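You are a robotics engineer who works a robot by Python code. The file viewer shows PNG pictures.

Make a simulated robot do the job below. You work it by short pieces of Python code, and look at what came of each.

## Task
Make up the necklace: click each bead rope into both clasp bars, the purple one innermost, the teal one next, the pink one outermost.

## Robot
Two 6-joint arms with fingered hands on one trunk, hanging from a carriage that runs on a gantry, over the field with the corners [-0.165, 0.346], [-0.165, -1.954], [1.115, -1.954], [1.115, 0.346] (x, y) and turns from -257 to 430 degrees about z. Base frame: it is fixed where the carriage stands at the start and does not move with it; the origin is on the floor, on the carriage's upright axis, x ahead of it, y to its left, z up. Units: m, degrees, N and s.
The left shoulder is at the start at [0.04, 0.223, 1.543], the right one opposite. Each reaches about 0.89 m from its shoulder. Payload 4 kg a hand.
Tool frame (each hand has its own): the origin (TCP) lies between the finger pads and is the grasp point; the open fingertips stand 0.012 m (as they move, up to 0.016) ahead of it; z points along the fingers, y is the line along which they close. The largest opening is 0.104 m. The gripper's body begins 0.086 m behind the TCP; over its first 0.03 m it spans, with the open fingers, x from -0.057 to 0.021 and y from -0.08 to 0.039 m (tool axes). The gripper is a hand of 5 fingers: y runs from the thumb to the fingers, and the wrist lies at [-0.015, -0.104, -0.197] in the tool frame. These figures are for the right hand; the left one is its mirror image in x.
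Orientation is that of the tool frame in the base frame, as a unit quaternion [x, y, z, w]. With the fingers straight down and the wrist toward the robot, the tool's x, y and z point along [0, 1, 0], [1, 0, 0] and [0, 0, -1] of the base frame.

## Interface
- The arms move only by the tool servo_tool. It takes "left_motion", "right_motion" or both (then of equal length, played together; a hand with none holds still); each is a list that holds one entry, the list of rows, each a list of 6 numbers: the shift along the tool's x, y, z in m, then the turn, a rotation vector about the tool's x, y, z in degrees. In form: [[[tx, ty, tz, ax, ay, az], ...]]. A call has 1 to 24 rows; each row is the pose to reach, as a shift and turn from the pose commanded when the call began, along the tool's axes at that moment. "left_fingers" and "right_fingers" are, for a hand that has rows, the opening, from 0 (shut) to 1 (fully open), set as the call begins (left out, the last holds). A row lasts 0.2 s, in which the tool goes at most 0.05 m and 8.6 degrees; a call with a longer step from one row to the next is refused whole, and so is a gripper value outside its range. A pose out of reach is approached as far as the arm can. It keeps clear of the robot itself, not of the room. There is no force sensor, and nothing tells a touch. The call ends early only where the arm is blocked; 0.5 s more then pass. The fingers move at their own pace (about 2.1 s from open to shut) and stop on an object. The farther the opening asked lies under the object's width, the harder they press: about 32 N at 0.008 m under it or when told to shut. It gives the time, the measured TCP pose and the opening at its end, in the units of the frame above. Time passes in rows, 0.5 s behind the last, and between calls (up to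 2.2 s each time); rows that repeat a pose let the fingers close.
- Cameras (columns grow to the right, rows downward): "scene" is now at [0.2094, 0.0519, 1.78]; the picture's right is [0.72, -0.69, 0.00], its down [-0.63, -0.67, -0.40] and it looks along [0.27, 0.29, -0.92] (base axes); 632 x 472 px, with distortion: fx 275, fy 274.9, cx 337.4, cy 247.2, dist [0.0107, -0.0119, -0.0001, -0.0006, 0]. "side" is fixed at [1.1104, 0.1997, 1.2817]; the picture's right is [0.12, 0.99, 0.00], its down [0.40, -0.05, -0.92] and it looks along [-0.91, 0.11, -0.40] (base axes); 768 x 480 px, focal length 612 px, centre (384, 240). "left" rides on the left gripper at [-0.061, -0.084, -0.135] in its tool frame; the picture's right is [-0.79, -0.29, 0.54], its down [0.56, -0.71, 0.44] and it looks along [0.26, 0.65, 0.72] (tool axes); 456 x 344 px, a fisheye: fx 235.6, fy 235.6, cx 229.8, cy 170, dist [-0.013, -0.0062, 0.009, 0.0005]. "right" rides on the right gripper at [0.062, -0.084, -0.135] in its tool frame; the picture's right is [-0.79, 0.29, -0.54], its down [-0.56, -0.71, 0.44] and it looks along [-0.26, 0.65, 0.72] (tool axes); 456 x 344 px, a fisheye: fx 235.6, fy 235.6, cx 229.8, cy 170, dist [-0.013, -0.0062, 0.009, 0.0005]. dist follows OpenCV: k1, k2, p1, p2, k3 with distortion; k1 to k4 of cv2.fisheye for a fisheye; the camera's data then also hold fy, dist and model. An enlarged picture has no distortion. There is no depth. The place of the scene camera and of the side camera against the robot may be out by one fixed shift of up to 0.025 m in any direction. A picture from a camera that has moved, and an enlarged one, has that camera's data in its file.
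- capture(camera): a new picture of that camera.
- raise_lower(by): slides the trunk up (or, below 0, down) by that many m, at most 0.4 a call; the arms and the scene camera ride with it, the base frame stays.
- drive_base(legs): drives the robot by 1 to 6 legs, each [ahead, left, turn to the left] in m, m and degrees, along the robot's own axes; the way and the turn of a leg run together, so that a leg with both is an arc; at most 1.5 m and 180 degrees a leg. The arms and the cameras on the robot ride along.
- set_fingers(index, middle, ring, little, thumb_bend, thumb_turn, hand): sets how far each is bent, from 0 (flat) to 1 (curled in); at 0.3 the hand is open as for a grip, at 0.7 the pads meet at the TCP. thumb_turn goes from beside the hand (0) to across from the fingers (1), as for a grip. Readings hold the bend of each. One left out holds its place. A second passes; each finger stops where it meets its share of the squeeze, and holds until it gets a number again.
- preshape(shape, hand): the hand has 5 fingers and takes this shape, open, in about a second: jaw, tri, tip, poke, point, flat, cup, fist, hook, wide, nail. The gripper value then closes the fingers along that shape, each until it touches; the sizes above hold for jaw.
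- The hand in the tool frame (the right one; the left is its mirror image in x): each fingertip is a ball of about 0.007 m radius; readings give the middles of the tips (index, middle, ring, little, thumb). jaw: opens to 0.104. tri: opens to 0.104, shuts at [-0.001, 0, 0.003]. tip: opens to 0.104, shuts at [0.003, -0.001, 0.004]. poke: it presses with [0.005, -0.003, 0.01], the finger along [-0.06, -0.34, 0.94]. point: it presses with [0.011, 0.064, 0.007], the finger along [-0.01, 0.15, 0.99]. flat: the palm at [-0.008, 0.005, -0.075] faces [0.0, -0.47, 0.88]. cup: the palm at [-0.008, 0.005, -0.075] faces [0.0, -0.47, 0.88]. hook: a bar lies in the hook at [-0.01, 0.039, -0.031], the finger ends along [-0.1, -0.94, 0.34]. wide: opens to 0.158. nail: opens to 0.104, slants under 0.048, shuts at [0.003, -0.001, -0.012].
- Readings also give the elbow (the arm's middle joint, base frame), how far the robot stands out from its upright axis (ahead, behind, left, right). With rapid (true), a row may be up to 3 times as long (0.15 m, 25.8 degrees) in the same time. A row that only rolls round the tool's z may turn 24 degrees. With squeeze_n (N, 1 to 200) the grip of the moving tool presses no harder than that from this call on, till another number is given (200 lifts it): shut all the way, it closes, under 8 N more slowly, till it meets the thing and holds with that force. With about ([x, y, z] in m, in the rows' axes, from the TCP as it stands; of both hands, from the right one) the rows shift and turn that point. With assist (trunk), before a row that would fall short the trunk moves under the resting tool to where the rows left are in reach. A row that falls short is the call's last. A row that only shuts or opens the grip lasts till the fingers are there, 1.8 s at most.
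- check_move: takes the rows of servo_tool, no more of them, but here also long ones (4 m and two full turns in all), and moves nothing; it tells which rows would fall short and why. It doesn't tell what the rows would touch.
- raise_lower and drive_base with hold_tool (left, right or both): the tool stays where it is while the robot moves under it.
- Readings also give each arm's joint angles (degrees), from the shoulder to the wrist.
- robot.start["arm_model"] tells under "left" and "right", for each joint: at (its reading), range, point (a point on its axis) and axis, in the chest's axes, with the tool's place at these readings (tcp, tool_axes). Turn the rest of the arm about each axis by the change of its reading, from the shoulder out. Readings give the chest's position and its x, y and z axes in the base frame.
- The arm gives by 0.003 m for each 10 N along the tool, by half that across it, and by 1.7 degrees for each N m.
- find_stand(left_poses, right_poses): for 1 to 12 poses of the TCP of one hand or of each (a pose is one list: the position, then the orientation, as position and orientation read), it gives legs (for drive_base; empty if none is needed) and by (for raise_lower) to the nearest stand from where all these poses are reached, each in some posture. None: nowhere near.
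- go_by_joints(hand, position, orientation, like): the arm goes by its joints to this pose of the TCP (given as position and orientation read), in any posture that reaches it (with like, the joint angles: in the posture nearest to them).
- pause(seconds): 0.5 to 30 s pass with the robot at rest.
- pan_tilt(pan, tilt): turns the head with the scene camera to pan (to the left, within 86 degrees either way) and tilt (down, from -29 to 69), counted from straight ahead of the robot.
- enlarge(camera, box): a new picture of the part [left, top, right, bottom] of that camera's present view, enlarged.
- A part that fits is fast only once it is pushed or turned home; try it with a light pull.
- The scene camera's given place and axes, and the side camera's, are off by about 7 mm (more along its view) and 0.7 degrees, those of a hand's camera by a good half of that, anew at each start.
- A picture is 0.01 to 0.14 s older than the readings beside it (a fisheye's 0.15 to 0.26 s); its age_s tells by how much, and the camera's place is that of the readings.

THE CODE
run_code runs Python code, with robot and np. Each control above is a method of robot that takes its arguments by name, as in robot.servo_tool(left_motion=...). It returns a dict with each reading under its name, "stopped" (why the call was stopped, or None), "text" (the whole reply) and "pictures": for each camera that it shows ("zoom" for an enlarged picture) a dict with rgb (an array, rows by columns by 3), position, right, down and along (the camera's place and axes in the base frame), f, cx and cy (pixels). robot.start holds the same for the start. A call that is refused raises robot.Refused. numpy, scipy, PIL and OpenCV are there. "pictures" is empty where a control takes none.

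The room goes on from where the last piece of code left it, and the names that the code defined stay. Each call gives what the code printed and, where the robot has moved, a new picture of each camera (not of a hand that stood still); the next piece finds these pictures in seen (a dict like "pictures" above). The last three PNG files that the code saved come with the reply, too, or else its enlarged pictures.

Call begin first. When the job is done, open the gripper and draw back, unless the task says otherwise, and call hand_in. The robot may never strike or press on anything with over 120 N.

Request:
begin()

```text
The code runs in /workdir/runs/start0.
clock: 0.0
left_position: [0.2644, 0.3634, 1.0998]
left_orientation: [0.707, 0.707, 0.0, 0.0]
left_width: 0.1037
left_shape: jaw
left_bend: [0.3, 0.3, 0.3, 0.3, 0.3, 0.98]
left_fingertips: [[-0.0111, 0.0583, 0.003], [0.0097, 0.0589, 0.0038], [0.0311, 0.0586, -0.0007], [0.055, 0.055, -0.0181], [0.0002, -0.059, 0.0016]]
left_joint angles: [-55.6, 52.5, 0.0, 134.0, -3.0, -42.5, 54.7]
left_elbow: [-0.1133, 0.4961, 1.401]
right_position: [0.6212, 0.0418, 0.98]
right_orientation: [0.707, 0.707, -0.001, 0.0]
right_width: 0.104
right_shape: jaw
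right_bend: [0.3, 0.3, 0.3, 0.3, 0.3, 0.98]
right_fingertips: [[0.0113, 0.0577, 0.0029], [-0.0103, 0.0587, 0.0041], [-0.0312, 0.0592, 0.0004], [-0.055, 0.0547, -0.018], [-0.0002, -0.0589, 0.0023]]
right_joint angles: [35.7, -18.4, 0.0, 38.4, 151.1, 40.7, -157.7]
right_elbow: [0.2559, -0.1153, 1.2951]
trunk travel left (down, up): [-0.796, 0.004]
robot x, y, heading: [-0.0024, -0.0013, -0.1]
stands out: [0.697, 0.193, 0.578, 0.293]
chest position: [-0.0007, 0.0006, 1.5446]
chest axes: [[1.0, 0.0, 0.0], [0.0, 1.0, 0.0], [0.0, 0.0, 1.0]]
head pan, tilt: [46.4, 66.7]
at 0 s; pictures: scene, right, left, side
```

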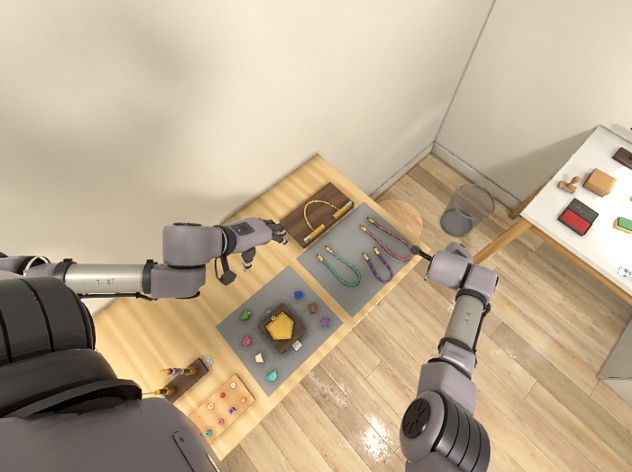

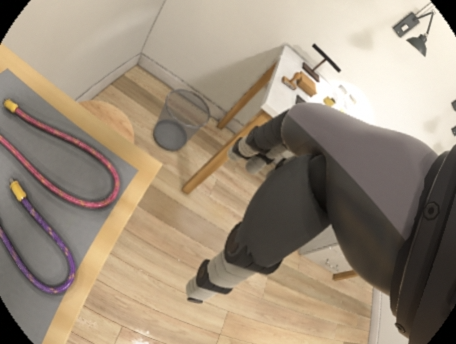

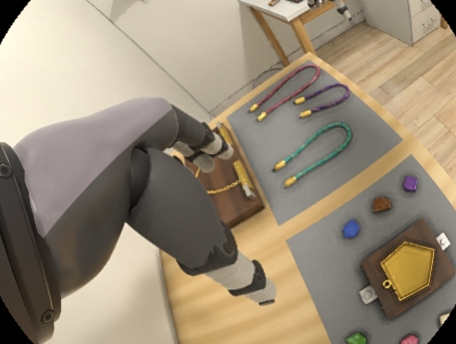

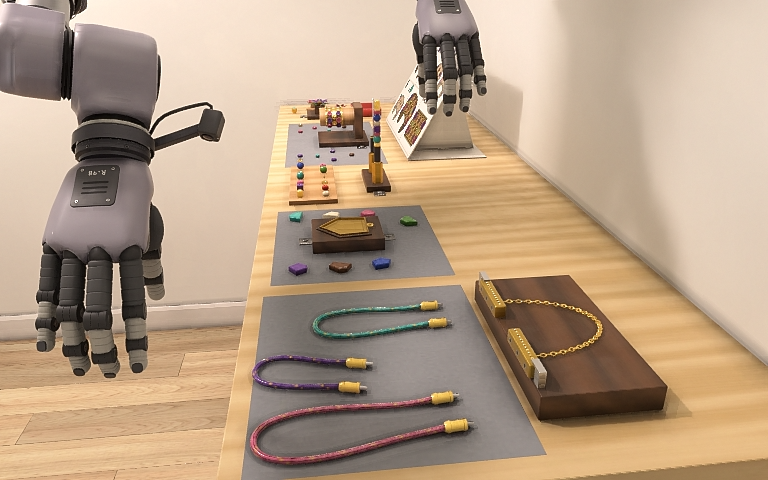

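```python
import numpy as np, json
from PIL import Image
print({k:v for k,v in robot.start.items() if k not in('pictures','text')})
for k,p in robot.start['pictures'].items():
    print(k,{a:b for a,b in p.items() if a!='rgb'})
z1=robot.enlarge(camera='side',box=[450,250,690,430])
z2=robot.enlarge(camera='side',box=[330,280,500,450])
z3=robot.enlarge(camera='scene',box=[270,170,430,300])
print(z1['text'])
print({a:b for a,b in z1['pictures']['zoom'].items() if a!='rgb'})
```

```text
{'stopped': None, 'clock': 0.0, 'left_position': [0.2644, 0.3634, 1.0998], 'left_orientation': [0.707, 0.707, 0.0, 0.0], 'left_width': 0.1037, 'left_shape': 'jaw', 'left_bend': [0.3, 0.3, 0.3, 0.3, 0.3, 0.98], 'left_fingertips': [[-0.0111, 0.0583, 0.003], [0.0097, 0.0589, 0.0038], [0.0311, 0.0586, -0.0007], [0.055, 0.055, -0.0181], [0.0002, -0.059, 0.0016]], 'left_joint angles': [-55.6, 52.5, 0.0, 134.0, -3.0, -42.5, 54.7], 'left_elbow': [-0.1133, 0.4961, 1.401], 'right_position': [0.6212, 0.0418, 0.98], 'right_orientation': [0.707, 0.707, -0.001, 0.0], 'right_width': 0.104, 'right_shape': 'jaw', 'right_bend': [0.3, 0.3, 0.3, 0.3, 0.3, 0.98], 'right_fingertips': [[0.0113, 0.0577, 0.0029], [-0.0103, 0.0587, 0.0041], [-0.0312, 0.0592, 0.0004], [-0.055, 0.0547, -0.018], [-0.0002, -0.0589, 0.0023]], 'right_joint angles': [35.7, -18.4, 0.0, 38.4, 151.1, 40.7, -157.7], 'right_elbow': [0.2559, -0.1153, 1.2951], 'trunk travel left (down, up)': [-0.796, 0.004], 'robot x, y, heading': [-0.0024, -0.0013, -0.1], 'stands out': [0.697, 0.193, 0.578, 0.293], 'chest position': [-0.0007, 0.0006, 1.5446], 'chest axes': [[1.0, 0.0, 0.0], [0.0, 1.0, 0.0], [0.0, 0.0, 1.0]], 'head pan, tilt': [46.4, 66.7], 'arm_model': {'left': {'at': [-55.55, 52.51, 0.0, 134.05, -2.99, -42.48, 54.67], 'range': [[-66.0, 170.0], [-23.0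, 147.0], [0.0, 0.0], [2.0, 144.0], [-164.0, 164.0], [-115.0, 115.0], [-172.0, 172.0]], 'point': [[0.04, 0.1523, 0.0], [0.04, 0.223, 0.0], [-0.0118, 0.3049, -0.0355], [-0.1156, 0.496, -0.1434], [-0.0399, 0.4588, -0.2032], [0.1595, 0.3791, -0.2467], [0.1926, 0.379, -0.2906]], 'axis': [[0.0, -1.0, 0.0], [0.5656, 0.0, -0.8247], [0.0, 0.0, 0.0], [-0.6543, -0.6086, -0.4488], [-0.7555, 0.5517, 0.3534], [-0.6518, -0.578, -0.491], [-0.6021, 0.0007, 0.7984]], 'slides': [False, False, False, False, False, False, False], 'tcp': [0.264, 0.3639, -0.4439], 'tool_axes': [[0.0007, 1.0, -0.0004], [1.0, -0.0007, 0.0004], [0.0004, -0.0004, -1.0]]}, 'right': {'at': [35.69, -18.38, 0.0, 38.35, 151.08, 40.69, -157.71], 'range': [[-66.0, 170.0], [-23.0, 147.0], [0.0, 0.0], [2.0, 144.0], [-164.0, 164.0], [-115.0, 115.0], [-172.0, 172.0]], 'point': [[0.04, -0.1524, 0.0], [0.04, -0.223, 0.0], [0.0972, -0.1904, -0.0796], [0.2551, -0.1145, -0.2476], [0.3389, -0.0841, -0.2999], [0.517, 0.0257, -0.3651], [0.5501, 0.0257, -0.409]], 'axis': [[0.0, -1.0, 0.0], [-0.8122, 0.0, -0.5834], [0.0, 0.0, 0.0], [0.1839, -0.949, -0.2561], [0.9381, 0.2473, -0.2425], [-0.3029, 0.9253, -0.2283], [0.6018, -0.0001, -0.7986]], 'slides': [False, False, False, False, False, False, False], 'tcp': [0.6215, 0.0407, -0.5623], 'tool_axes': [[0.0, 1.0, -0.0001], [1.0, 0.0, 0.0], [0.0, -0.0001, -1.0]]}}}
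scene {'position': array([0.2094, 0.0519, 1.78  ]), 'right': array([ 0.7239, -0.6899,  0.    ]), 'down': array([-0.6337, -0.665 , -0.3953]), 'along': array([ 0.2727,  0.2861, -0.9186]), 'f': 275.0, 'cx': 337.4, 'cy': 247.2, 'fy': 274.9, 'dist': array([ 0.0107, -0.0119, -0.0001, -0.0006,  0.    ]), 'model': 'radial', 'age_s': 0.045}
right {'position': array([0.5366, 0.1013, 1.1163]), 'right': array([ 0.2878, -0.7881,  0.5441]), 'down': array([-0.7056, -0.5587, -0.4359]), 'along': array([ 0.6475, -0.2585, -0.7169]), 'f': 235.6, 'cx': 229.8, 'cy': 170.0, 'fy': 235.6, 'dist': array([-0.013 , -0.0062,  0.009 ,  0.0005]), 'model': 'fisheye', 'age_s': 0.239}
left {'position': array([0.1786, 0.3026, 1.2361]), 'right': array([-0.2875, -0.7888, -0.5434]), 'down': array([-0.7059,  0.558 , -0.4364]), 'along': array([ 0.6474,  0.258 , -0.7172]), 'f': 235.6, 'cx': 229.8, 'cy': 170.0, 'fy': 235.6, 'dist': array([-0.013 , -0.0062,  0.009 ,  0.0005]), 'model': 'fisheye', 'age_s': 0.226}
side {'position': array([1.1104, 0.1997, 1.2817]), 'right': array([0.1188, 0.9929, 0.    ]), 'down': array([ 0.3971, -0.0475, -0.9166]), 'along': array([-0.9101,  0.1089, -0.3999]), 'f': 611.8, 'cx': 384.0, 'cy': 240.0, 'age_s': 0.047}
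2.67 times; it has an f, cx and cy of its own
{'position': array([1.1104, 0.1997, 1.2817]), 'right': array([0.1188, 0.9929, 0.    ]), 'down': array([ 0.3971, -0.0475, -0.9166]), 'along': array([-0.9101,  0.1089, -0.3999]), 'f': 1631.5, 'cx': -112.0, 'cy': -26.7, 'age_s': 0.047}
at 0 s; pictures: 002_zoom.png, 003_zoom.png, 004_zoom.png
```

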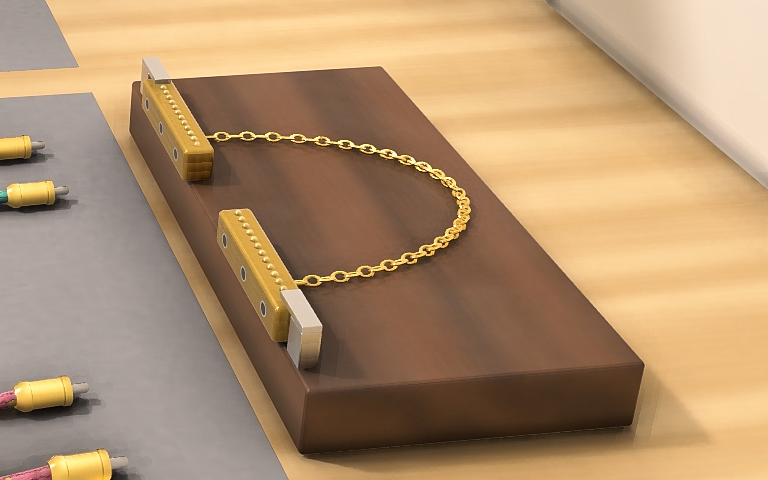

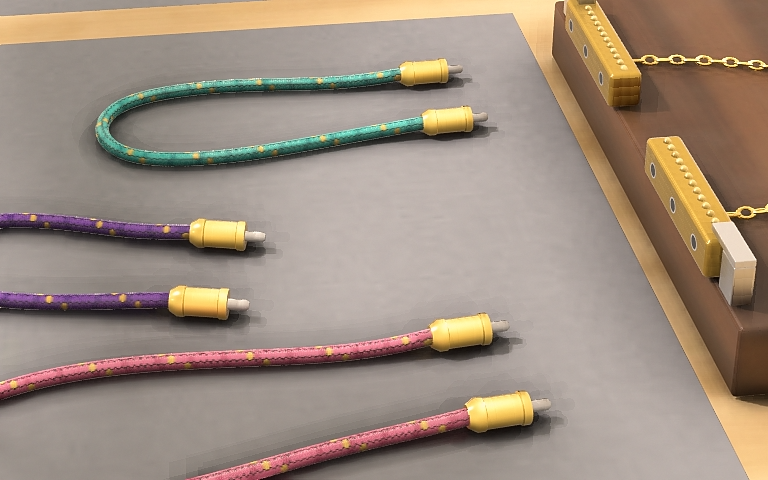

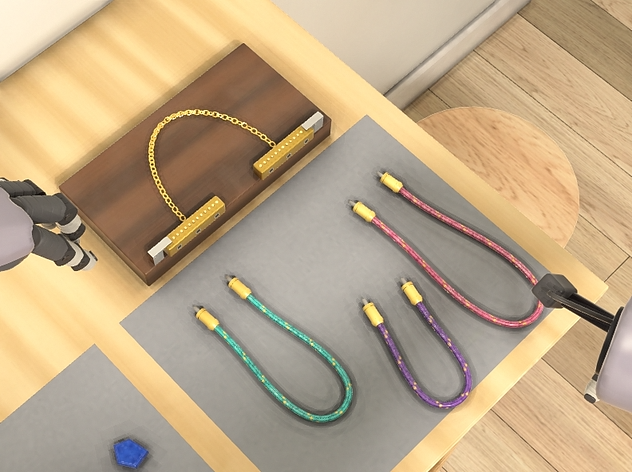

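```python
import cv2, os
from scipy.spatial.transform import Rotation as Rot
from scipy.optimize import least_squares
np.set_printoptions(precision=4,suppress=True,linewidth=150)
def ray(p,u,v):
    f=p['f']; fy=p.get('fy',f)
    if p.get('model')=='fisheye':
        K=np.array([[f,0,p['cx']],[0,fy,p['cy']],[0,0,1.]])
        x,y=cv2.fisheye.undistortPoints(np.array([[[u,v]]],float),K,np.array(p['dist'],float))[0,0]
    elif p.get('model')=='radial':
        K=np.array([[f,0,p['cx']],[0,fy,p['cy']],[0,0,1.]])
        x,y=cv2.undistortPoints(np.array([[[u,v]]],float),K,np.array(p['dist'],float))[0,0]
    else:
        x,y=(u-p['cx'])/f,(v-p['cy'])/fy
    d=x*np.array(p['right'])+y*np.array(p['down'])+np.array(p['along'])
    return np.array(p['position'],float),d/np.linalg.norm(d)
def proj(p,X):
    X=np.atleast_2d(np.array(X,float))-p['position']
    c=np.stack([X@p['right'],X@p['down'],X@p['along']],1)
    f=p['f']; fy=p.get('fy',f)
    K=np.array([[f,0,p['cx']],[0,fy,p['cy']],[0,0,1.]])
    if p.get('model')=='fisheye':
        return cv2.fisheye.projectPoints(c[:,None,:],np.zeros(3),np.zeros(3),K,np.array(p['dist'],float))[0][:,0]
    if p.get('model')=='radial':
        return cv2.projectPoints(c[:,None,:],np.zeros(3),np.zeros(3),K,np.array(p['dist'],float))[0][:,0]
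    return np.stack([c[:,0]/c[:,2]*f+p['cx'],c[:,1]/c[:,2]*fy+p['cy']],1)
def tri(*obs):
    A=np.zeros((3,3));b=np.zeros(3);rs=[]
    for p,u,v in obs:
        o,d=ray(p,u,v);M=np.eye(3)-np.outer(d,d);A+=M;b+=M@o;rs.append((o,M))
    X=np.linalg.solve(A,b)
    return X,np.array([np.linalg.norm(M@(X-o)) for o,M in rs])
def onz(p,u,v,z):
    o,d=ray(p,u,v);return o+d*(z-o[2])/d[2]
Z1,Z2,Z3=[z['pictures']['zoom'] for z in (z1,z2,z3)]
for n,a,b in [('teal1',(Z2,424,71),(Z3,206,318)),('teal2',(Z2,448,120),(Z3,240,288)),('pur1',(Z2,219,234),(Z3,372,315)),('pur2',(Z2,199,302),(Z3,411,293)),('pink1',(Z2,462,332),(Z3,364,212)),('pink2',(Z2,500,411),(Z3,391,182)),
  ('boardFR',(Z1,643,364),(Z3,242,43)),('boardFL',(Z1,382,67),(Z3,60,186)),('boardNR',(Z1,305,392),(Z3,331,118)),('boardNL',(Z1,133,82),(Z3,146,273)),('matcorner',(Z1,92,93),(Z3,120,323)),
  ('h1',(Z1,147,104),(Z3,183,248)),('h6',(Z1,263,309),(Z3,304,143))]:
    print(n,*tri(a,b))
z4=robot.enlarge(camera='side',box=[495,315,565,395])
z5=robot.enlarge(camera='side',box=[400,380,500,445])
z6=robot.enlarge(camera='scene',box=[295,190,365,250])
```

```text
teal1 [0.4058 0.3465 0.8742] [0.0016 0.0016]
teal2 [0.4513 0.348  0.8741] [0.0006 0.0006]
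pur1 [0.5252 0.2388 0.873 ] [0.0007 0.0007]
pur2 [0.5694 0.228  0.8736] [0.001 0.001]
pink1 [0.5997 0.3229 0.874 ] [0.0002 0.0002]
pink2 [0.6444 0.3273 0.8746] [0.0006 0.0006]
boardFR [0.6396 0.5459 0.8985] [0.0012 0.0012]
boardFL [0.3896 0.5449 0.8989] [0.0008 0.0008]
boardNR [0.6415 0.4128 0.8995] [0.0019 0.0019]
boardNL [0.3898 0.4131 0.8985] [0.0014 0.0014]
matcorner [0.343  0.4037 0.868 ] [0.0006 0.0006]
h1 [0.4313 0.4068 0.9075] [0.0005 0.0005]
h6 [0.5982 0.4096 0.9056] [0.0006 0.0006]
at 0 s; pictures: 005_zoom.png, 006_zoom.png, 007_zoom.png
```

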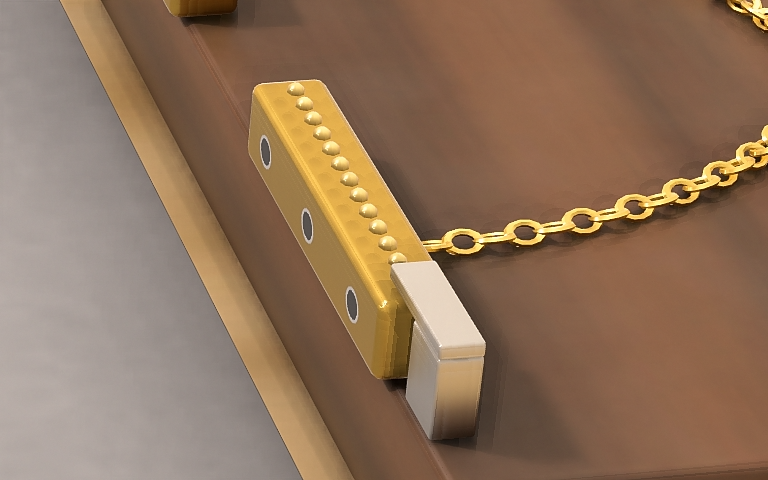

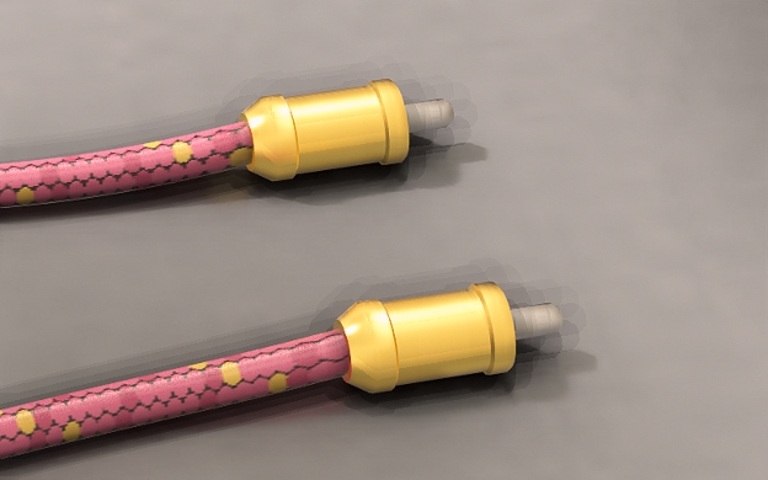

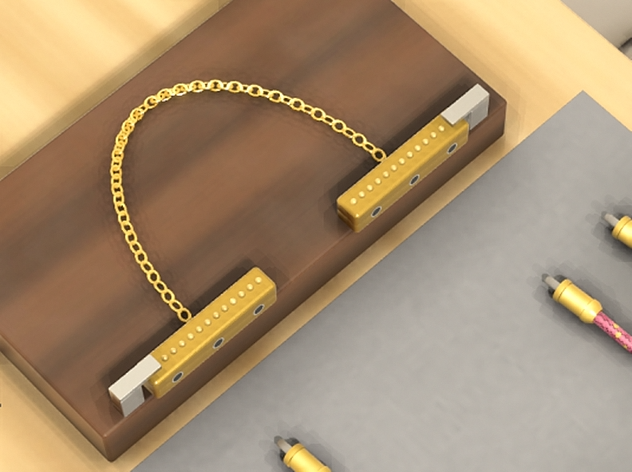

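```python
import time
S=dict(robot.start)
def upd(r):
    global S
    for k,v in r.items():
        if k!='pictures': S[k]=v
    return r
def meas(h): return np.array(S[h+'_position'],float),Rot.from_quat(S[h+'_orientation'])
R0=Rot.from_matrix(np.array([[0,1,0],[1,0,0],[0,0,-1.]]).T)
cmd={h:(meas(h)[0],R0) for h in('left','right')}
def rows_to(h,p,R,step=0.03,astep=6,n=None):
    p0,Rc=cmd[h]
    dp=Rc.inv().apply(np.array(p)-p0); rv=(Rc.inv()*R).as_rotvec(degrees=True)
    if n is None: n=max(1,int(np.ceil(max(np.linalg.norm(dp)/step,np.linalg.norm(rv)/astep))))
    return [list(map(float,np.r_[dp,rv]*(i+1)/n)) for i in range(n)]
def move(h,p=None,R=None,step=0.03,astep=6,fingers=None,hold=0,quiet=False,**kw):
    if p is None: p=cmd[h][0]
    if R is None: R=cmd[h][1]
    p=np.array(p,float)
    while True:
        rows=rows_to(h,p,R,step,astep)
        last=len(rows)+hold<=24
        if last: rows=rows+[rows[-1]]*hold
        else: rows=rows[:min(24,len(rows)-1)]
        a={h+'_motion':[rows]}
        if fingers is not None: a[h+'_fingers']=float(fingers)
        r=upd(robot.servo_tool(**a,**kw))
        p0,Rc=cmd[h]; e=np.array(rows[-1])
        cmd[h]=(p0+Rc.apply(e[:3]),Rc*Rot.from_rotvec(e[3:],degrees=True))
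        if r['stopped']:
            print('STOPPED',r['stopped']); print(r['text']); cmd[h]=meas(h); break
        if last: break
    pm,Rm=meas(h)
    if not quiet: print(h,'at',pm,'err mm',(pm-cmd[h][0])*1e3,'rot err',(Rm*cmd[h][1].inv()).as_rotvec(degrees=True).round(2),'w',S[h+'_width'])
    return r
def chk(h,p,R):
    rows=rows_to(h,p,R,n=6)
    return robot.check_move(**{h+'_motion':[rows]})['text']
def RW(yaw=0,roll=0,pitch=0):
    # roll>0: finger side up (about -y); yaw about z; pitch about x (pin up)
    return Rot.from_euler('z',yaw,degrees=True)*Rot.from_euler('x',pitch,degrees=True)*Rot.from_euler('y',-roll,degrees=True)*R0
def zoom(cam,box): 
    return robot.enlarge(camera=cam,box=[int(round(b)) for b in box])['pictures']['zoom']
def save(name,*ims,cols=None):
    ims=[i['rgb'] if isinstance(i,dict) else i for i in ims]
    H=max(i.shape[0] for i in ims);W=max(i.shape[1] for i in ims)
    cols=cols or len(ims); rws=-(-len(ims)//cols)
    o=np.zeros((H*rws,W*cols,3),np.uint8)
    for k,i in enumerate(ims): o[(k//cols)*H:(k//cols)*H+i.shape[0],(k%cols)*W:(k%cols)*W+i.shape[1]]=i
    Image.fromarray(o).save(name+'.png')
r=move('right',[0.60,0.05,1.02],RW(yaw=60))
print(r['text'])
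ims=[]
for sh in['tri','tip','nail']:
    r=upd(robot.preshape(shape=sh,hand='right'))
    r=move('right',fingers=0.14,hold=3)
    print(sh,S['right_width'],S['right_fingertips'],S['right_bend'])
    ims.append(zoom('side',[20,130,300,380]))
save('shapes',*ims)
```

```text
right at [0.6183 0.0431 0.9865] err mm [ 18.3  -6.9 -33.5] rot err [ -0.23   0.06 -52.13] w 0.104
clock: 0.8
left_position: [0.2644, 0.3634, 1.0998]
left_orientation: [0.707, 0.707, 0.0, 0.0]
left_width: 0.1037
left_shape: jaw
left_bend: [0.3, 0.3, 0.3, 0.3, 0.3, 0.98]
left_fingertips: [[-0.0111, 0.0583, 0.003], [0.0097, 0.0589, 0.0038], [0.0311, 0.0586, -0.0007], [0.055, 0.055, -0.0181], [0.0002, -0.059, 0.0016]]
left_joint angles: [-55.5, 52.5, 0.0, 134.0, -3.0, -42.5, 54.7]
left_elbow: [-0.1133, 0.4961, 1.401]
right_position: [0.6183, 0.0431, 0.9865]
right_orientation: [0.657, 0.754, -0.002, 0.0]
right_width: 0.104
right_shape: jaw
right_bend: [0.3, 0.3, 0.3, 0.3, 0.3, 0.98]
right_fingertips: [[0.0113, 0.0577, 0.0029], [-0.0103, 0.0587, 0.0041], [-0.0312, 0.0592, 0.0004], [-0.055, 0.0547, -0.018], [-0.0002, -0.0589, 0.0023]]
right_joint angles: [33.7, -17.2, 0.0, 41.6, 160.4, 40.3, -172.2]
right_elbow: [0.2493, -0.1207, 1.288]
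right hand out of reach, approached as far as the arm can: row 2 (row 2: joint 6 at its end (1 is at the shoulder); short by 0.003 m and 4.0 degrees)
right joints allow a turn about the tool's z of: [0.0, 0.0]
trunk travel left (down, up): [-0.796, 0.004]
robot x, y, heading: [-0.0024, -0.0013, -0.1]
stands out: [0.696, 0.193, 0.578, 0.292]
chest position: [-0.0008, 0.0006, 1.5446]
chest axes: [[1.0, 0.0, -0.0001], [0.0, 1.0, 0.0], [0.0001, 0.0, 1.0]]
head pan, tilt: [46.4, 66.7]
right at [0.6186 0.043  0.9866] err mm [ 18.6  -7.  -33.4] rot err [ -0.11   0.03 -52.05] w 0.0137
tri 0.0137 [[0.0069, 0.0136, 0.0036], [-0.0097, 0.0142, 0.0046], [-0.0269, -0.0064, -0.0542], [-0.0416, -0.0093, -0.0618], [0.0001, -0.0145, 0.0028]] [0.65, 0.64, 0.95, 0.96, 0.65, 1.0]
right at [0.6186 0.043  0.9866] err mm [ 18.6  -7.  -33.4] rot err [ -0.11   0.03 -52.05] w 0.0124
tip 0.0124 [[0.0071, 0.0131, 0.004], [-0.0096, -0.0045, -0.0473], [-0.0269, -0.0064, -0.0542], [-0.0416, -0.0093, -0.0618], [-0.0007, -0.0151, 0.0032]] [0.65, 0.93, 0.95, 0.96, 0.65, 1.0]
right at [0.6186 0.043  0.9866] err mm [ 18.6  -7.  -33.4] rot err [ -0.11   0.03 -52.05] w 0.0143
nail 0.0143 [[0.0071, 0.0142, -0.0116], [-0.0096, -0.0045, -0.0473], [-0.0269, -0.0064, -0.0542], [-0.0416, -0.0093, -0.0618], [0.0017, -0.0153, -0.0128]] [0.73, 0.93, 0.95, 0.96, 0.5, 1.0]
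at 12 s; pictures: scene, right, side
```

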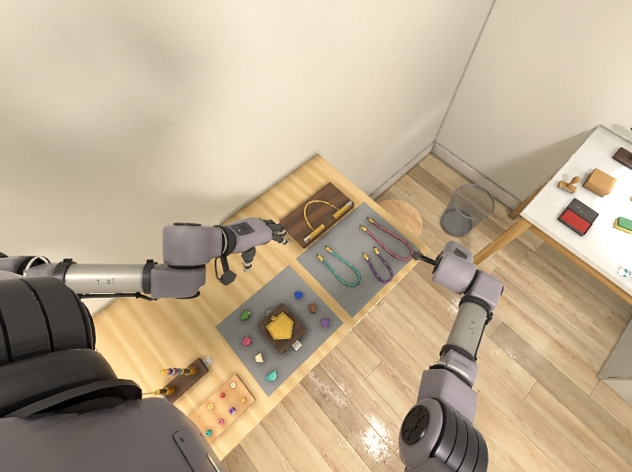

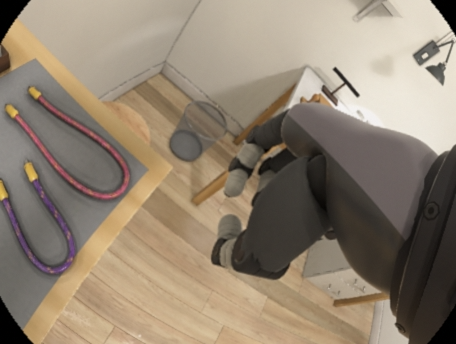

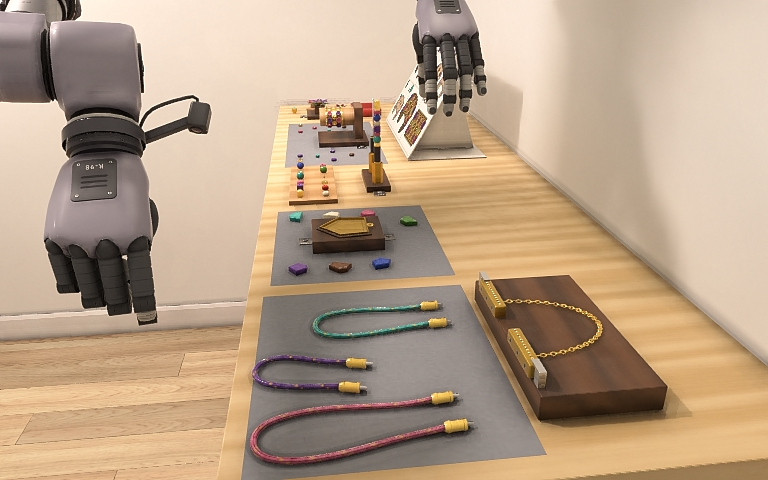

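```python
print(os.getcwd(),os.listdir('.'))
AM=robot.start['arm_model']
def fk(h,q,full=False):
    m=AM[h]; T=np.eye(4); pts=[]
    for i in range(7):
        a=np.array(m['axis'][i]); pt=np.array(m['point'][i])
        pts.append(T[:3,:3]@pt+T[:3,3])
        if np.linalg.norm(a)<.5: continue
        Rm=Rot.from_rotvec(a/np.linalg.norm(a)*np.radians(q[i]-m['at'][i])).as_matrix()
        A=np.eye(4);A[:3,:3]=Rm;A[:3,3]=pt-Rm@pt;T=T@A
    p=T[:3,:3]@np.array(m['tcp'])+T[:3,3]; R=T[:3,:3]@np.array(m['tool_axes']).T
    return (p,R,np.array(pts)) if full else (p,R)
IDX=[0,1,3,4,5,6]
def ik(h,p,R,q0):
    R=R.as_matrix() if isinstance(R,Rot) else R
    def f(x):
        q=np.zeros(7);q[IDX]=x;pp,RR=fk(h,q)
        return np.r_[(pp-p)*5,Rot.from_matrix(RR@R.T).as_rotvec()]
    s=least_squares(f,np.array(q0,float)[IDX],method='lm',max_nfev=300)
    q=np.zeros(7);q[IDX]=s.x
    rg=np.array(AM[h]['range'])[IDX]
    return q,np.linalg.norm(s.fun),np.minimum(s.x-rg[:,0],rg[:,1]-s.x).min()
print(fk('right',S['right_joint angles']),S['right_position'])
sc=robot.start['pictures']['scene'];sd=robot.start['pictures']['side']
for u,v in[(317,153),(222,222),(421,255),(220,461)]: print('table',onz(sc,u,v,0.866))
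for u,v in[(435,145),(372,196),(523,205)]: print('floor',onz(sc,u,v,0.0))
for u,v in[(768,370),(480,120),(219,479),(279,110)]: print('side table',onz(sd,u,v,0.866))
save('shapes2',*ims)
```

```text
/workdir/runs/start0 ['now.json', '.link', '.new', '.mark', '.shown', 'printed.txt', 'pics', 'shapes.png']
(array([ 0.6181,  0.0422, -0.5578]), array([[-0.1376,  0.9905, -0.0021],
       [ 0.9905,  0.1376, -0.0023],
       [-0.002 , -0.0024, -1.    ]])) [0.6186, 0.043, 0.9866]
table [0.7181 0.7108 0.866 ]
table [0.238  0.7104 0.866 ]
table [0.676  0.1085 0.866 ]
table [-0.1842  0.0992  0.866 ]
floor [1.9724 0.7168 0.    ]
floor [1.2242 0.7325 0.    ]
floor [ 1.9889 -0.108   0.    ]
side table [0.5853 0.7044 0.866 ]
side table [-0.7203  0.7172  0.866 ]
side table [0.6788 0.1024 0.866 ]
side table [-0.9462  0.0955  0.866 ]
at 12 s; pictures: none, as the robot has not moved
```

View /workdir/runs/start0/shapes2.png

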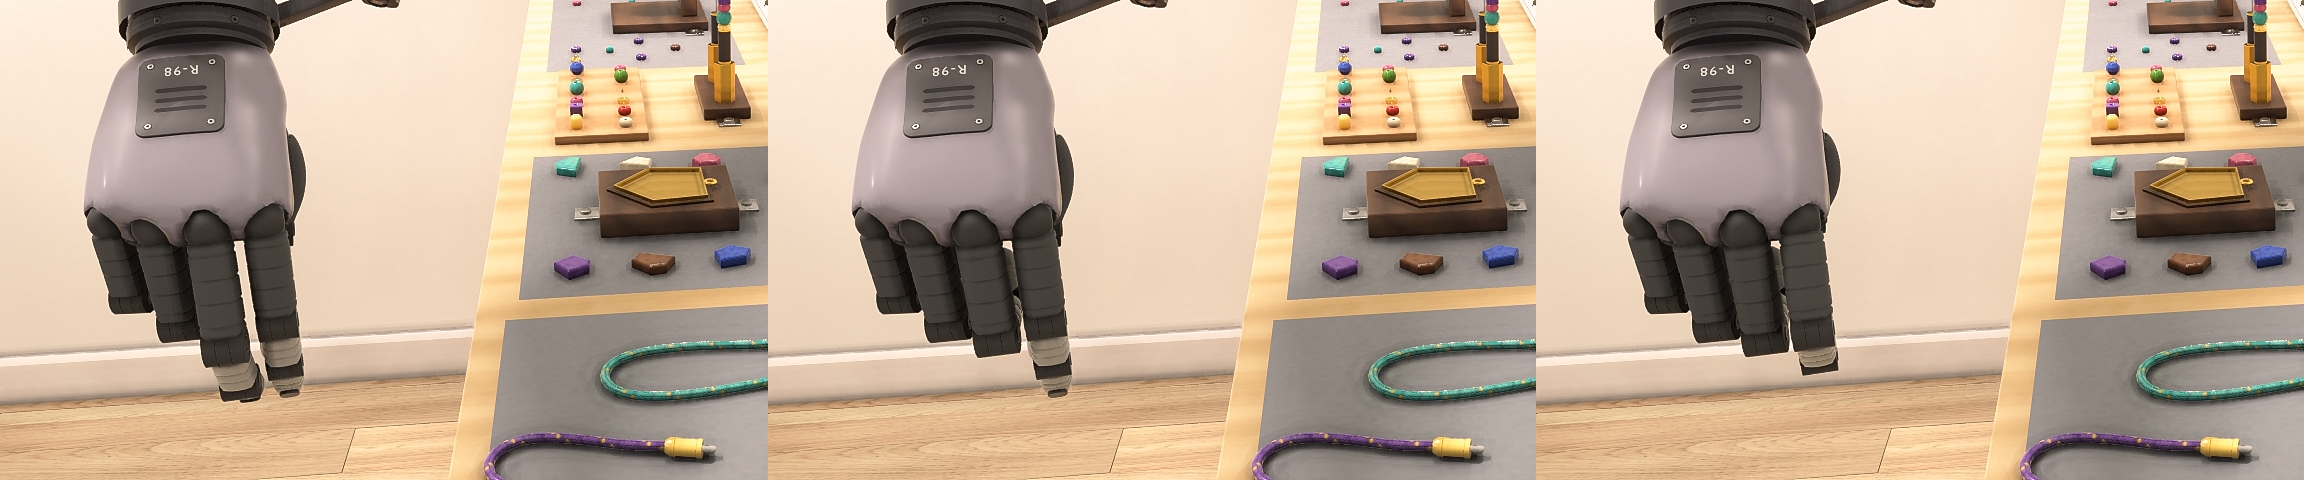

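```python
def tochest(p,R,st):
    x,y,hd,z=st; Rb=Rot.from_euler('z',hd,degrees=True)
    return Rb.inv().apply(np.array(p)-[x,y,z]),Rb.inv()*R
poses=[([0.525,0.235,0.877],RW()),([0.405,0.345,0.877],RW()),([0.645,0.325,0.877],RW()),([0.57,0.225,0.95],RW()),
       ([0.43,0.39,0.91],RW(roll=35)),([0.46,0.39,0.96],RW(roll=35)),([0.60,0.39,0.91],RW(roll=-35)),([0.57,0.39,0.96],RW(roll=-35)),([0.5,0.39,1.0],RW())]
res=[]
t=time.time()
for x in(0,0.1,0.2):
  for y in(0.0,0.15,0.3):
    for hd in(0,25,50):
      for z in(1.545,1.42):
        q=np.array([20,10,0,70,-20,-40,0.]);worst=1e9;qs=[]
        for p,R in poses:
            pc,Rc=tochest(p,R,(x,y,hd,z));q2,e,m=ik('right',pc,Rc,q)
            if e>1e-3: worst=-99;break
            worst=min(worst,m,abs(q2[5]));qs.append(q2)
        if worst>0: res.append((worst,x,y,hd,z,np.array(qs)))
res.sort(key=lambda r:-r[0])
for r in res[:14]: print(np.round(r[:5],2),r[5].min(0).round(),r[5].max(0).round())
print(time.time()-t)
```

```text
[14.54  0.    0.3  50.    1.54] [ -25.   -8.    0.   51. -113.  -85.   40.] [ 21.  24.   0. 100.  14. -38. 134.]
[ 7.34  0.    0.3  50.    1.42] [ -35.  -16.    0.   82. -104. -106.   42.] [ 16.  43.   0. 120.  20. -45. 108.]
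[ 2.98  0.1   0.3  50.    1.54] [ -35.  -20.    0.   61. -125.  -90.   48.] [  5.  13.   0. 106.   8. -39. 140.]
13.55522084236145
at 12 s; pictures: none, as the robot has not moved
```

```python
AX={h:np.array([np.array(AM[h]['axis'][i])/np.linalg.norm(AM[h]['axis'][i]) for i in IDX]) for h in AM}
PT={h:np.array(AM[h]['point'])[IDX] for h in AM}; AT={h:np.array(AM[h]['at'])[IDX] for h in AM}; RG={h:np.array(AM[h]['range'])[IDX] for h in AM}
def rod(a,t):
    K=np.array([[0,-a[2],a[1]],[a[2],0,-a[0]],[-a[1],a[0],0]]);return np.eye(3)+np.sin(t)*K+(1-np.cos(t))*K@K
def fk6(h,x):
    R=np.eye(3);t=np.zeros(3);ax=[];pts=[]
    for i in range(6):
        ax.append(R@AX[h][i]);pts.append(R@PT[h][i]+t)
        Rm=rod(AX[h][i],np.radians(x[i]-AT[h][i]));t=R@(PT[h][i]-Rm@PT[h][i])+t;R=R@Rm
    return R@np.array(AM[h]['tcp'])+t,R@np.array(AM[h]['tool_axes']).T,np.array(ax),np.array(pts)
def ik6(h,p,R,x):
    R=R.as_matrix() if isinstance(R,Rot) else R; x=np.array(x,float)
    for it in range(40):
        pp,RR,ax,pts=fk6(h,x)
        e=np.r_[(p-pp)*3,cv2.Rodrigues(R@RR.T)[0][:,0]]
        if np.linalg.norm(e)<2e-4: break
        J=np.r_[3*np.cross(ax,pp-pts).T,ax.T]
        d=np.linalg.solve(J.T@J+1e-4*np.eye(6),J.T@e); d*=min(1,0.4/np.abs(d).max())
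        x+=np.degrees(d)
    return x,np.linalg.norm(e),np.minimum(x-RG[h][:,0],RG[h][:,1]-x).min()
poses=[([0.525,0.235,0.877],RW()),([0.405,0.345,0.877],RW(yaw=15)),([0.645,0.325,0.877],RW(yaw=15)),([0.57,0.225,0.95],RW(yaw=-15)),
       ([0.43,0.39,0.91],RW(roll=38)),([0.60,0.39,0.91],RW(roll=-38)),([0.5,0.39,1.0],RW())]
res=[];t=time.time()
for x in(-0.1,0,0.1,0.2,0.3,0.4):
  for y in(-0.2,-0.1,0.0,0.1,0.2,0.3):
    for hd in(30,50,70,90,110):
      for z in(1.545,1.45):
        worst=1e9;qs=[]
        for p,R in poses:
            pc,Rc=tochest(p,R,(x,y,hd,z));q2,e,m=ik6('right',pc,Rc,[20,10,70,-50,-50,hd+10] if not qs else qs[0])
            if e>1e-3 or m<0: worst=-99;break
            worst=min(worst,m,abs(q2[4]));qs.append(q2)
        if worst>0: res.append((worst,x,y,hd,z,np.array(qs)))
res.sort(key=lambda r:-r[0])
for r in res[:30]: print(np.round(r[:5],2),r[5].min(0).round(),r[5].max(0).round())
print(time.time()-t)
```

```text
[25.33 -0.1   0.2  70.    1.45] [-40.   2.  45. -82. -89.  44.] [ 26.  59. 109.  35. -43. 117.]
[22.16  0.    0.1  90.    1.54] [-42.  -1.  50. -80. -85.  65.] [ -0.  41. 101.  48. -37. 135.]
[20.7  -0.1   0.3  50.    1.45] [-19.  -2.  25. -96. -82.  29.] [ 45.  37. 105.  16. -44. 112.]
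[ 17.64   0.1    0.   110.     1.54] [-48.  -0.  45. -65. -96.  93.] [  0.  49. 105.  59. -49. 144.]
[17.45  0.    0.3  70.    1.54] [-49.  -3.  64. -99. -73.  56.] [ -7.  37. 111.  42. -28. 139.]
[16.15  0.    0.2  70.    1.54] [-31.  -7.  53. -99. -77.  53.] [ 12.  28. 101.  30. -35. 135.]
[14.79  0.    0.3  50.    1.54] [ -24.   -8.   46. -117.  -72.   38.] [ 24.  20. 100.  16. -31. 138.]
[14.33  0.    0.   90.    1.45] [ -34.   -1.   59.  -78. -101.   69.] [ 12.  47. 111.  43. -57. 126.]
[ 14.02   0.2    0.   110.     1.54] [ -40.   -9.   34.  -70. -100.  108.] [  8.  41. 108.  43. -60. 144.]
[13.54  0.1   0.   90.    1.54] [-23.  -9.  19. -84. -88.  74.] [ 17.  29.  97.  31. -50. 144.]
[12.82  0.    0.2  70.    1.45] [-42. -10.  81. -96. -93.  64.] [  3.  43. 117.  38. -52. 115.]
[12.27  0.1   0.1  90.    1.54] [-40. -11.  47. -88. -88.  83.] [ -5.  36. 105.  39. -48. 138.]
[ 11.83   0.1   -0.2  110.     1.45] [ -22.    6.   19.  -64. -103.   73.] [ 32.  45. 102.  42. -65. 134.]
[11.1   0.1  -0.1  90.    1.45] [ -10.  -10.   30.  -83. -104.   74.] [ 27.  28. 102.  26. -67. 126.]
[10.88  0.1   0.   90.    1.45] [ -27.  -12.   59.  -87. -103.   82.] [  3.  38. 116.  39. -68. 118.]
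[ 10.41   0.     0.   110.     1.54] [-56.   9.  37. -59. -87.  60.] [ -4.  50. 100.  70. -34. 150.]
[10.29  0.    0.3  50.    1.45] [ -30.  -13.   73. -110.  -92.   44.] [ 18.  30. 116.  19. -49. 119.]
[10.26  0.    0.1  70.    1.45] [-21. -13.  60. -97. -91.  58.] [ 24.  25. 108.  24. -57. 114.]
[10.21  0.1   0.2  90.    1.54] [-56. -12.  59. -90. -84.  90.] [-20.  43. 114.  44. -42. 140.]
[ 9.43  0.1   0.3  70.    1.54] [ -52.  -14.   61. -109.  -73.   70.] [-19.  31. 114.  32. -35. 143.]
[ 8.75  0.1   0.1  90.    1.45] [ -49.  -14.   75.  -91. -103.   84.] [-14.  53. 126.  51. -63. 126.]
[  8.69   0.2    0.1  110.     1.54] [ -54.  -14.   51.  -75. -100.  111.] [ -9.  42. 113.  38. -50. 144.]
[ 7.36  0.    0.2  90.    1.54] [-59.  -1.  62. -81. -81.  71.] [-21.  49. 111.  59. -31. 139.]
[ 6.71  0.1   0.2  70.    1.54] [ -36.  -16.   51. -108.  -78.   65.] [ -2.  22. 104.  23. -42. 139.]
[ 5.34  0.1   0.1  70.    1.54] [ -21.  -18.   28. -105.  -82.   63.] [ 16.  14.  96.  15. -45. 141.]
[  4.88   0.1   -0.1  110.     1.45] [ -48.    4.   56.  -64. -110.   96.] [  8.  59. 119.  65. -65. 156.]
[  4.86   0.1    0.1  110.     1.54] [-61.  -4.  59. -69. -94. 103.] [-15.  52. 115.  58. -39. 149.]
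[ 3.79  0.    0.2  50.    1.45] [ -17.  -19.   54. -115.  -87.   42.] [ 32.  11. 105.   9. -50. 117.]
[ 2.98  0.1   0.3  50.    1.54] [ -34.  -20.   57. -127.  -81.   47.] [  6.  10. 106.  11. -29. 143.]
[ 2.43  0.2  -0.1  90.    1.45] [ -10.  -20.    4.  -82. -104.   82.] [ 36.  19. 103.  19. -73. 141.]
4.726954221725464
at 12 s; pictures: none, as the robot has not moved
```

```python
def move(h,p=None,R=None,step=0.03,astep=6,fingers=None,hold=0,quiet=False,**kw):
    if p is None: p=cmd[h][0]
    if R is None: R=cmd[h][1]
    p=np.array(p,float)
    while True:
        rows=rows_to(h,p,R,step,astep)
        last=len(rows)+hold<=24
        if last: rows=rows+[rows[-1]]*hold
        else: rows=rows[:min(24,len(rows)-1)]
        a={h+'_motion':[rows]}
        if fingers is not None: a[h+'_fingers']=float(fingers)
        r=upd(robot.servo_tool(**a,**kw))
        p0,Rc=cmd[h]; e=np.array(rows[-1])
        cmd[h]=(p0+Rc.apply(e[:3]),Rc*Rot.from_rotvec(e[3:],degrees=True))
        if r['stopped'] or 'out of reach' in r['text']:
            print('STOPPED',r['stopped']); print(r['text']); cmd[h]=meas(h); raise RuntimeError('stopped')
        if last: break
    pm,Rm=meas(h)
    if not quiet: print(h,'at',pm,'err mm',((pm-cmd[h][0])*1e3).round(1),'rot err',(Rm*cmd[h][1].inv()).as_rotvec(degrees=True).round(2),'w',S[h+'_width'])
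    return r
cmd['right']=meas('right')
print(chk('left',[0.38,0.24,1.24],R0))
st=(0,0.12,85,1.545)
for p,R in poses:
    pc,Rc=tochest(p,R,st);print(ik6('right',pc,Rc,[20,10,70,-50,-50,95]))
pc,Rc=tochest([0.48,0.28,1.1],RW(),st);qq=ik6('right',pc,Rc,[20,10,70,-50,-50,95]);print(pc,qq)
move('left',[0.38,0.24,1.24],R0)
move('right',[0.55,-0.05,1.08],RW(yaw=0))
q7=np.zeros(7);q7[IDX]=qq[0]
r=upd(robot.go_by_joints(hand='right',position=list(map(float,pc+[0,0,1.545])),orientation=list(map(float,Rc.as_quat())),like=list(map(float,q7))))
print(r['text'])
```

```text
left hand would fall short: row 3, 4, 5, 6 (row 3: joint 3 at its end (1 is at the shoulder); short by 0.036 m and 0.0 degrees; another posture of the arm reaches the last pose; with assist the robot looks for a place from which the rows are in reach)
left fingertips at the last pose, as now bent (base frame): [[0.437, 0.229, 1.237], [0.438, 0.25, 1.236], [0.439, 0.271, 1.24], [0.435, 0.295, 1.258], [0.32, 0.241, 1.238]]
(array([-32.8375,  20.2423,  82.8412, -24.564 , -54.945 , 111.1353]), np.float64(8.051873016676542e-05), np.float64(33.16252280004256))
(array([-22.6767,   3.1267,  82.8974, -40.4442, -54.6235,  93.9947]), np.float64(2.430016440979407e-07), np.float64(26.126743628410782))
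(array([-16.028 ,  30.396 ,  61.6544, -12.2128, -37.3366,  90.2655]), np.float64(1.0799654476765329e-05), np.float64(49.972030603898055))
(array([-38.4215,  33.1935,  97.6157,  -7.0793, -73.0734, 121.0079]), np.float64(7.087914374287131e-05), np.float64(27.578484787697768))
(array([ -5.8142,  -2.7895,  50.0776, -85.0614, -77.6555, 134.3952]), np.float64(4.596875642832158e-07), np.float64(20.21051521800846))
(array([  3.9535,  37.5997,  54.7238,  42.5759, -66.8785,  62.0124]), np.float64(1.0700105398016953e-05), np.float64(48.12149832192277))
(array([-16.2147,  18.1708, 100.3479, -19.6981, -83.8625,  92.4369]), np.float64(0.00011159072570405741), np.float64(31.13753494558641))
[ 0.2012 -0.4642 -0.445 ] (array([-43.9492,  36.5519, 132.7584,  -9.3079, -95.8256, 109.3148]), np.float64(1.2343910502939385e-07), np.float64(11.24164963379431))
STOPPED None
clock: 13.3
left_position: [0.3091, 0.3189, 1.1497]
left_orientation: [0.707, 0.707, 0.0, 0.0]
left_width: 0.104
left_shape: jaw
left_bend: [0.3, 0.3, 0.3, 0.3, 0.3, 0.98]
left_fingertips: [[-0.0111, 0.0583, 0.003], [0.0097, 0.0589, 0.0038], [0.0311, 0.0586, -0.0007], [0.055, 0.055, -0.0181], [0.0002, -0.059, 0.0016]]
left_joint angles: [-33.0, 28.8, 0.0, 143.9, 10.1, -71.8, 24.1]
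left_elbow: [-0.1011, 0.3906, 1.2724]
left hand out of reach, approached as far as the arm can: row 4 (row 4: joint 3 at its end (1 is at the shoulder); short by 0.028 m and 0.0 degrees)
right_position: [0.6186, 0.0429, 0.9866]
right_orientation: [0.657, 0.754, 0.0, 0.0]
right_width: 0.0143
right_shape: nail
right_bend: [0.73, 0.93, 0.95, 0.96, 0.5, 1.0]
right_fingertips: [[0.0071, 0.0142, -0.0116], [-0.0096, -0.0045, -0.0473], [-0.0269, -0.0064, -0.0542], [-0.0416, -0.0093, -0.0618], [0.0017, -0.0153, -0.0128]]
right_joint angles: [33.7, -17.2, 0.0, 41.6, 160.4, 40.2, -172.0]
right_elbow: [0.2493, -0.1207, 1.288]
left joints allow a turn about the tool's z of: [20.0, -40.0]
trunk travel left (down, up): [-0.796, 0.004]
robot x, y, heading: [-0.0024, -0.0013, -0.1]
stands out: [0.675, 0.172, 0.461, 0.292]
chest position: [-0.0007, 0.0006, 1.5446]
chest axes: [[1.0, 0.0, 0.0], [0.0, 1.0, -0.0001], [0.0, 0.0001, 1.0]]
head pan, tilt: [46.4, 66.7]
Traceback (most recent call last):
  File "code7", line 28, in <module>
    move('left',[0.38,0.24,1.24],R0)
    ~~~~^^^^^^^^^^^^^^^^^^^^^^^^^^^^
  File "code7", line 17, in move
    print('STOPPED',r['stopped']); print(r['text']); cmd[h]=meas(h); raise RuntimeError('stopped')
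                                                                     ^^^^^^^^^^^^^^^^^^^^^^^^^^^^^
RuntimeError: stopped
at 13 s; pictures: scene, left, side
```

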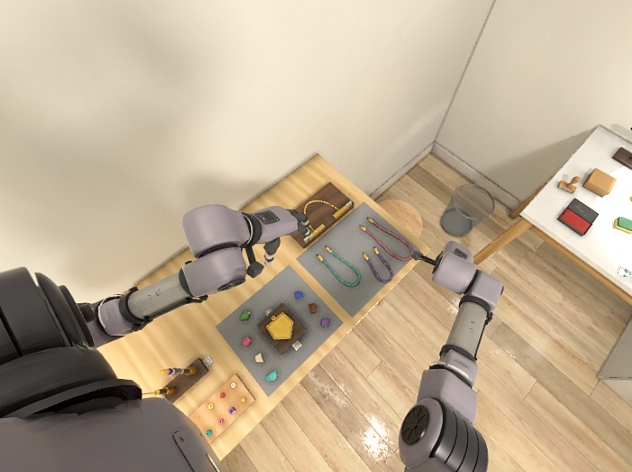

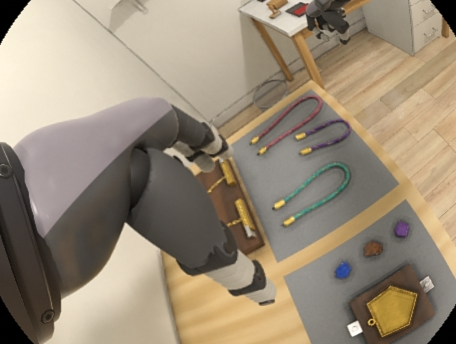

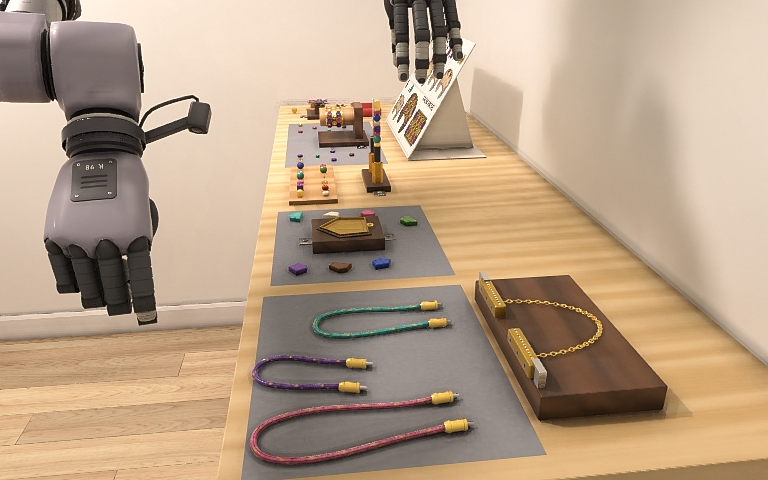

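```python
a=onz(sd,410,160,.866);b=onz(sd,485,157,.866);print(a,b)
o,d=ray(sd,475,42);print('card top',o+d*(b[0]-o[0])/d[0])
a=onz(sd,377,186,.88);o,d=ray(sd,377,99);print('tower',a,o+d*(a[0]-o[0])/d[0])
def sync():
    for h in('left','right'): cmd[h]=meas(h)
r=upd(robot.drive_base(legs=[[0,-0.45,0]]));sync();print(r['text'])
```

```text
[-0.3101  0.4332  0.866 ] [-0.3143  0.621   0.866 ]
card top [-0.3143  0.5792  1.1376]
tower [-0.0815  0.3278  0.88  ] [-0.0815  0.3286  1.0575]
clock: 16.2
left_position: [0.3104, -0.1292, 1.1506]
left_orientation: [0.707, 0.707, 0.0, 0.0]
left_width: 0.104
left_shape: jaw
left_bend: [0.3, 0.3, 0.3, 0.3, 0.3, 0.98]
left_fingertips: [[-0.0111, 0.0583, 0.003], [0.0097, 0.0589, 0.0038], [0.0311, 0.0586, -0.0007], [0.055, 0.055, -0.0181], [0.0002, -0.059, 0.0016]]
left_joint angles: [-33.0, 28.7, 0.0, 143.8, 10.0, -71.8, 24.0]
left_elbow: [-0.0989, -0.0581, 1.2722]
right_position: [0.6192, -0.4067, 0.9863]
right_orientation: [0.657, 0.754, 0.0, 0.0]
right_width: 0.0143
right_shape: nail
right_bend: [0.73, 0.93, 0.95, 0.96, 0.5, 1.0]
right_fingertips: [[0.0071, 0.0142, -0.0116], [-0.0096, -0.0045, -0.0473], [-0.0269, -0.0064, -0.0542], [-0.0416, -0.0093, -0.0618], [0.0017, -0.0153, -0.0128]]
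right_joint angles: [33.7, -17.2, 0.0, 41.6, 160.4, 40.2, -172.1]
right_elbow: [0.2466, -0.5707, 1.2871]
trunk travel left (down, up): [-0.796, 0.004]
robot x, y, heading: [-0.0, -0.4475, -0.1]
stands out: [0.674, 0.173, 0.46, 0.292]
chest position: [-0.0004, -0.4478, 1.5433]
chest axes: [[1.0, -0.0015, 0.0], [0.0015, 1.0, -0.0001], [0.0, 0.0001, 1.0]]
head pan, tilt: [46.4, 66.7]
at 16 s; pictures: scene, right, left, side
```

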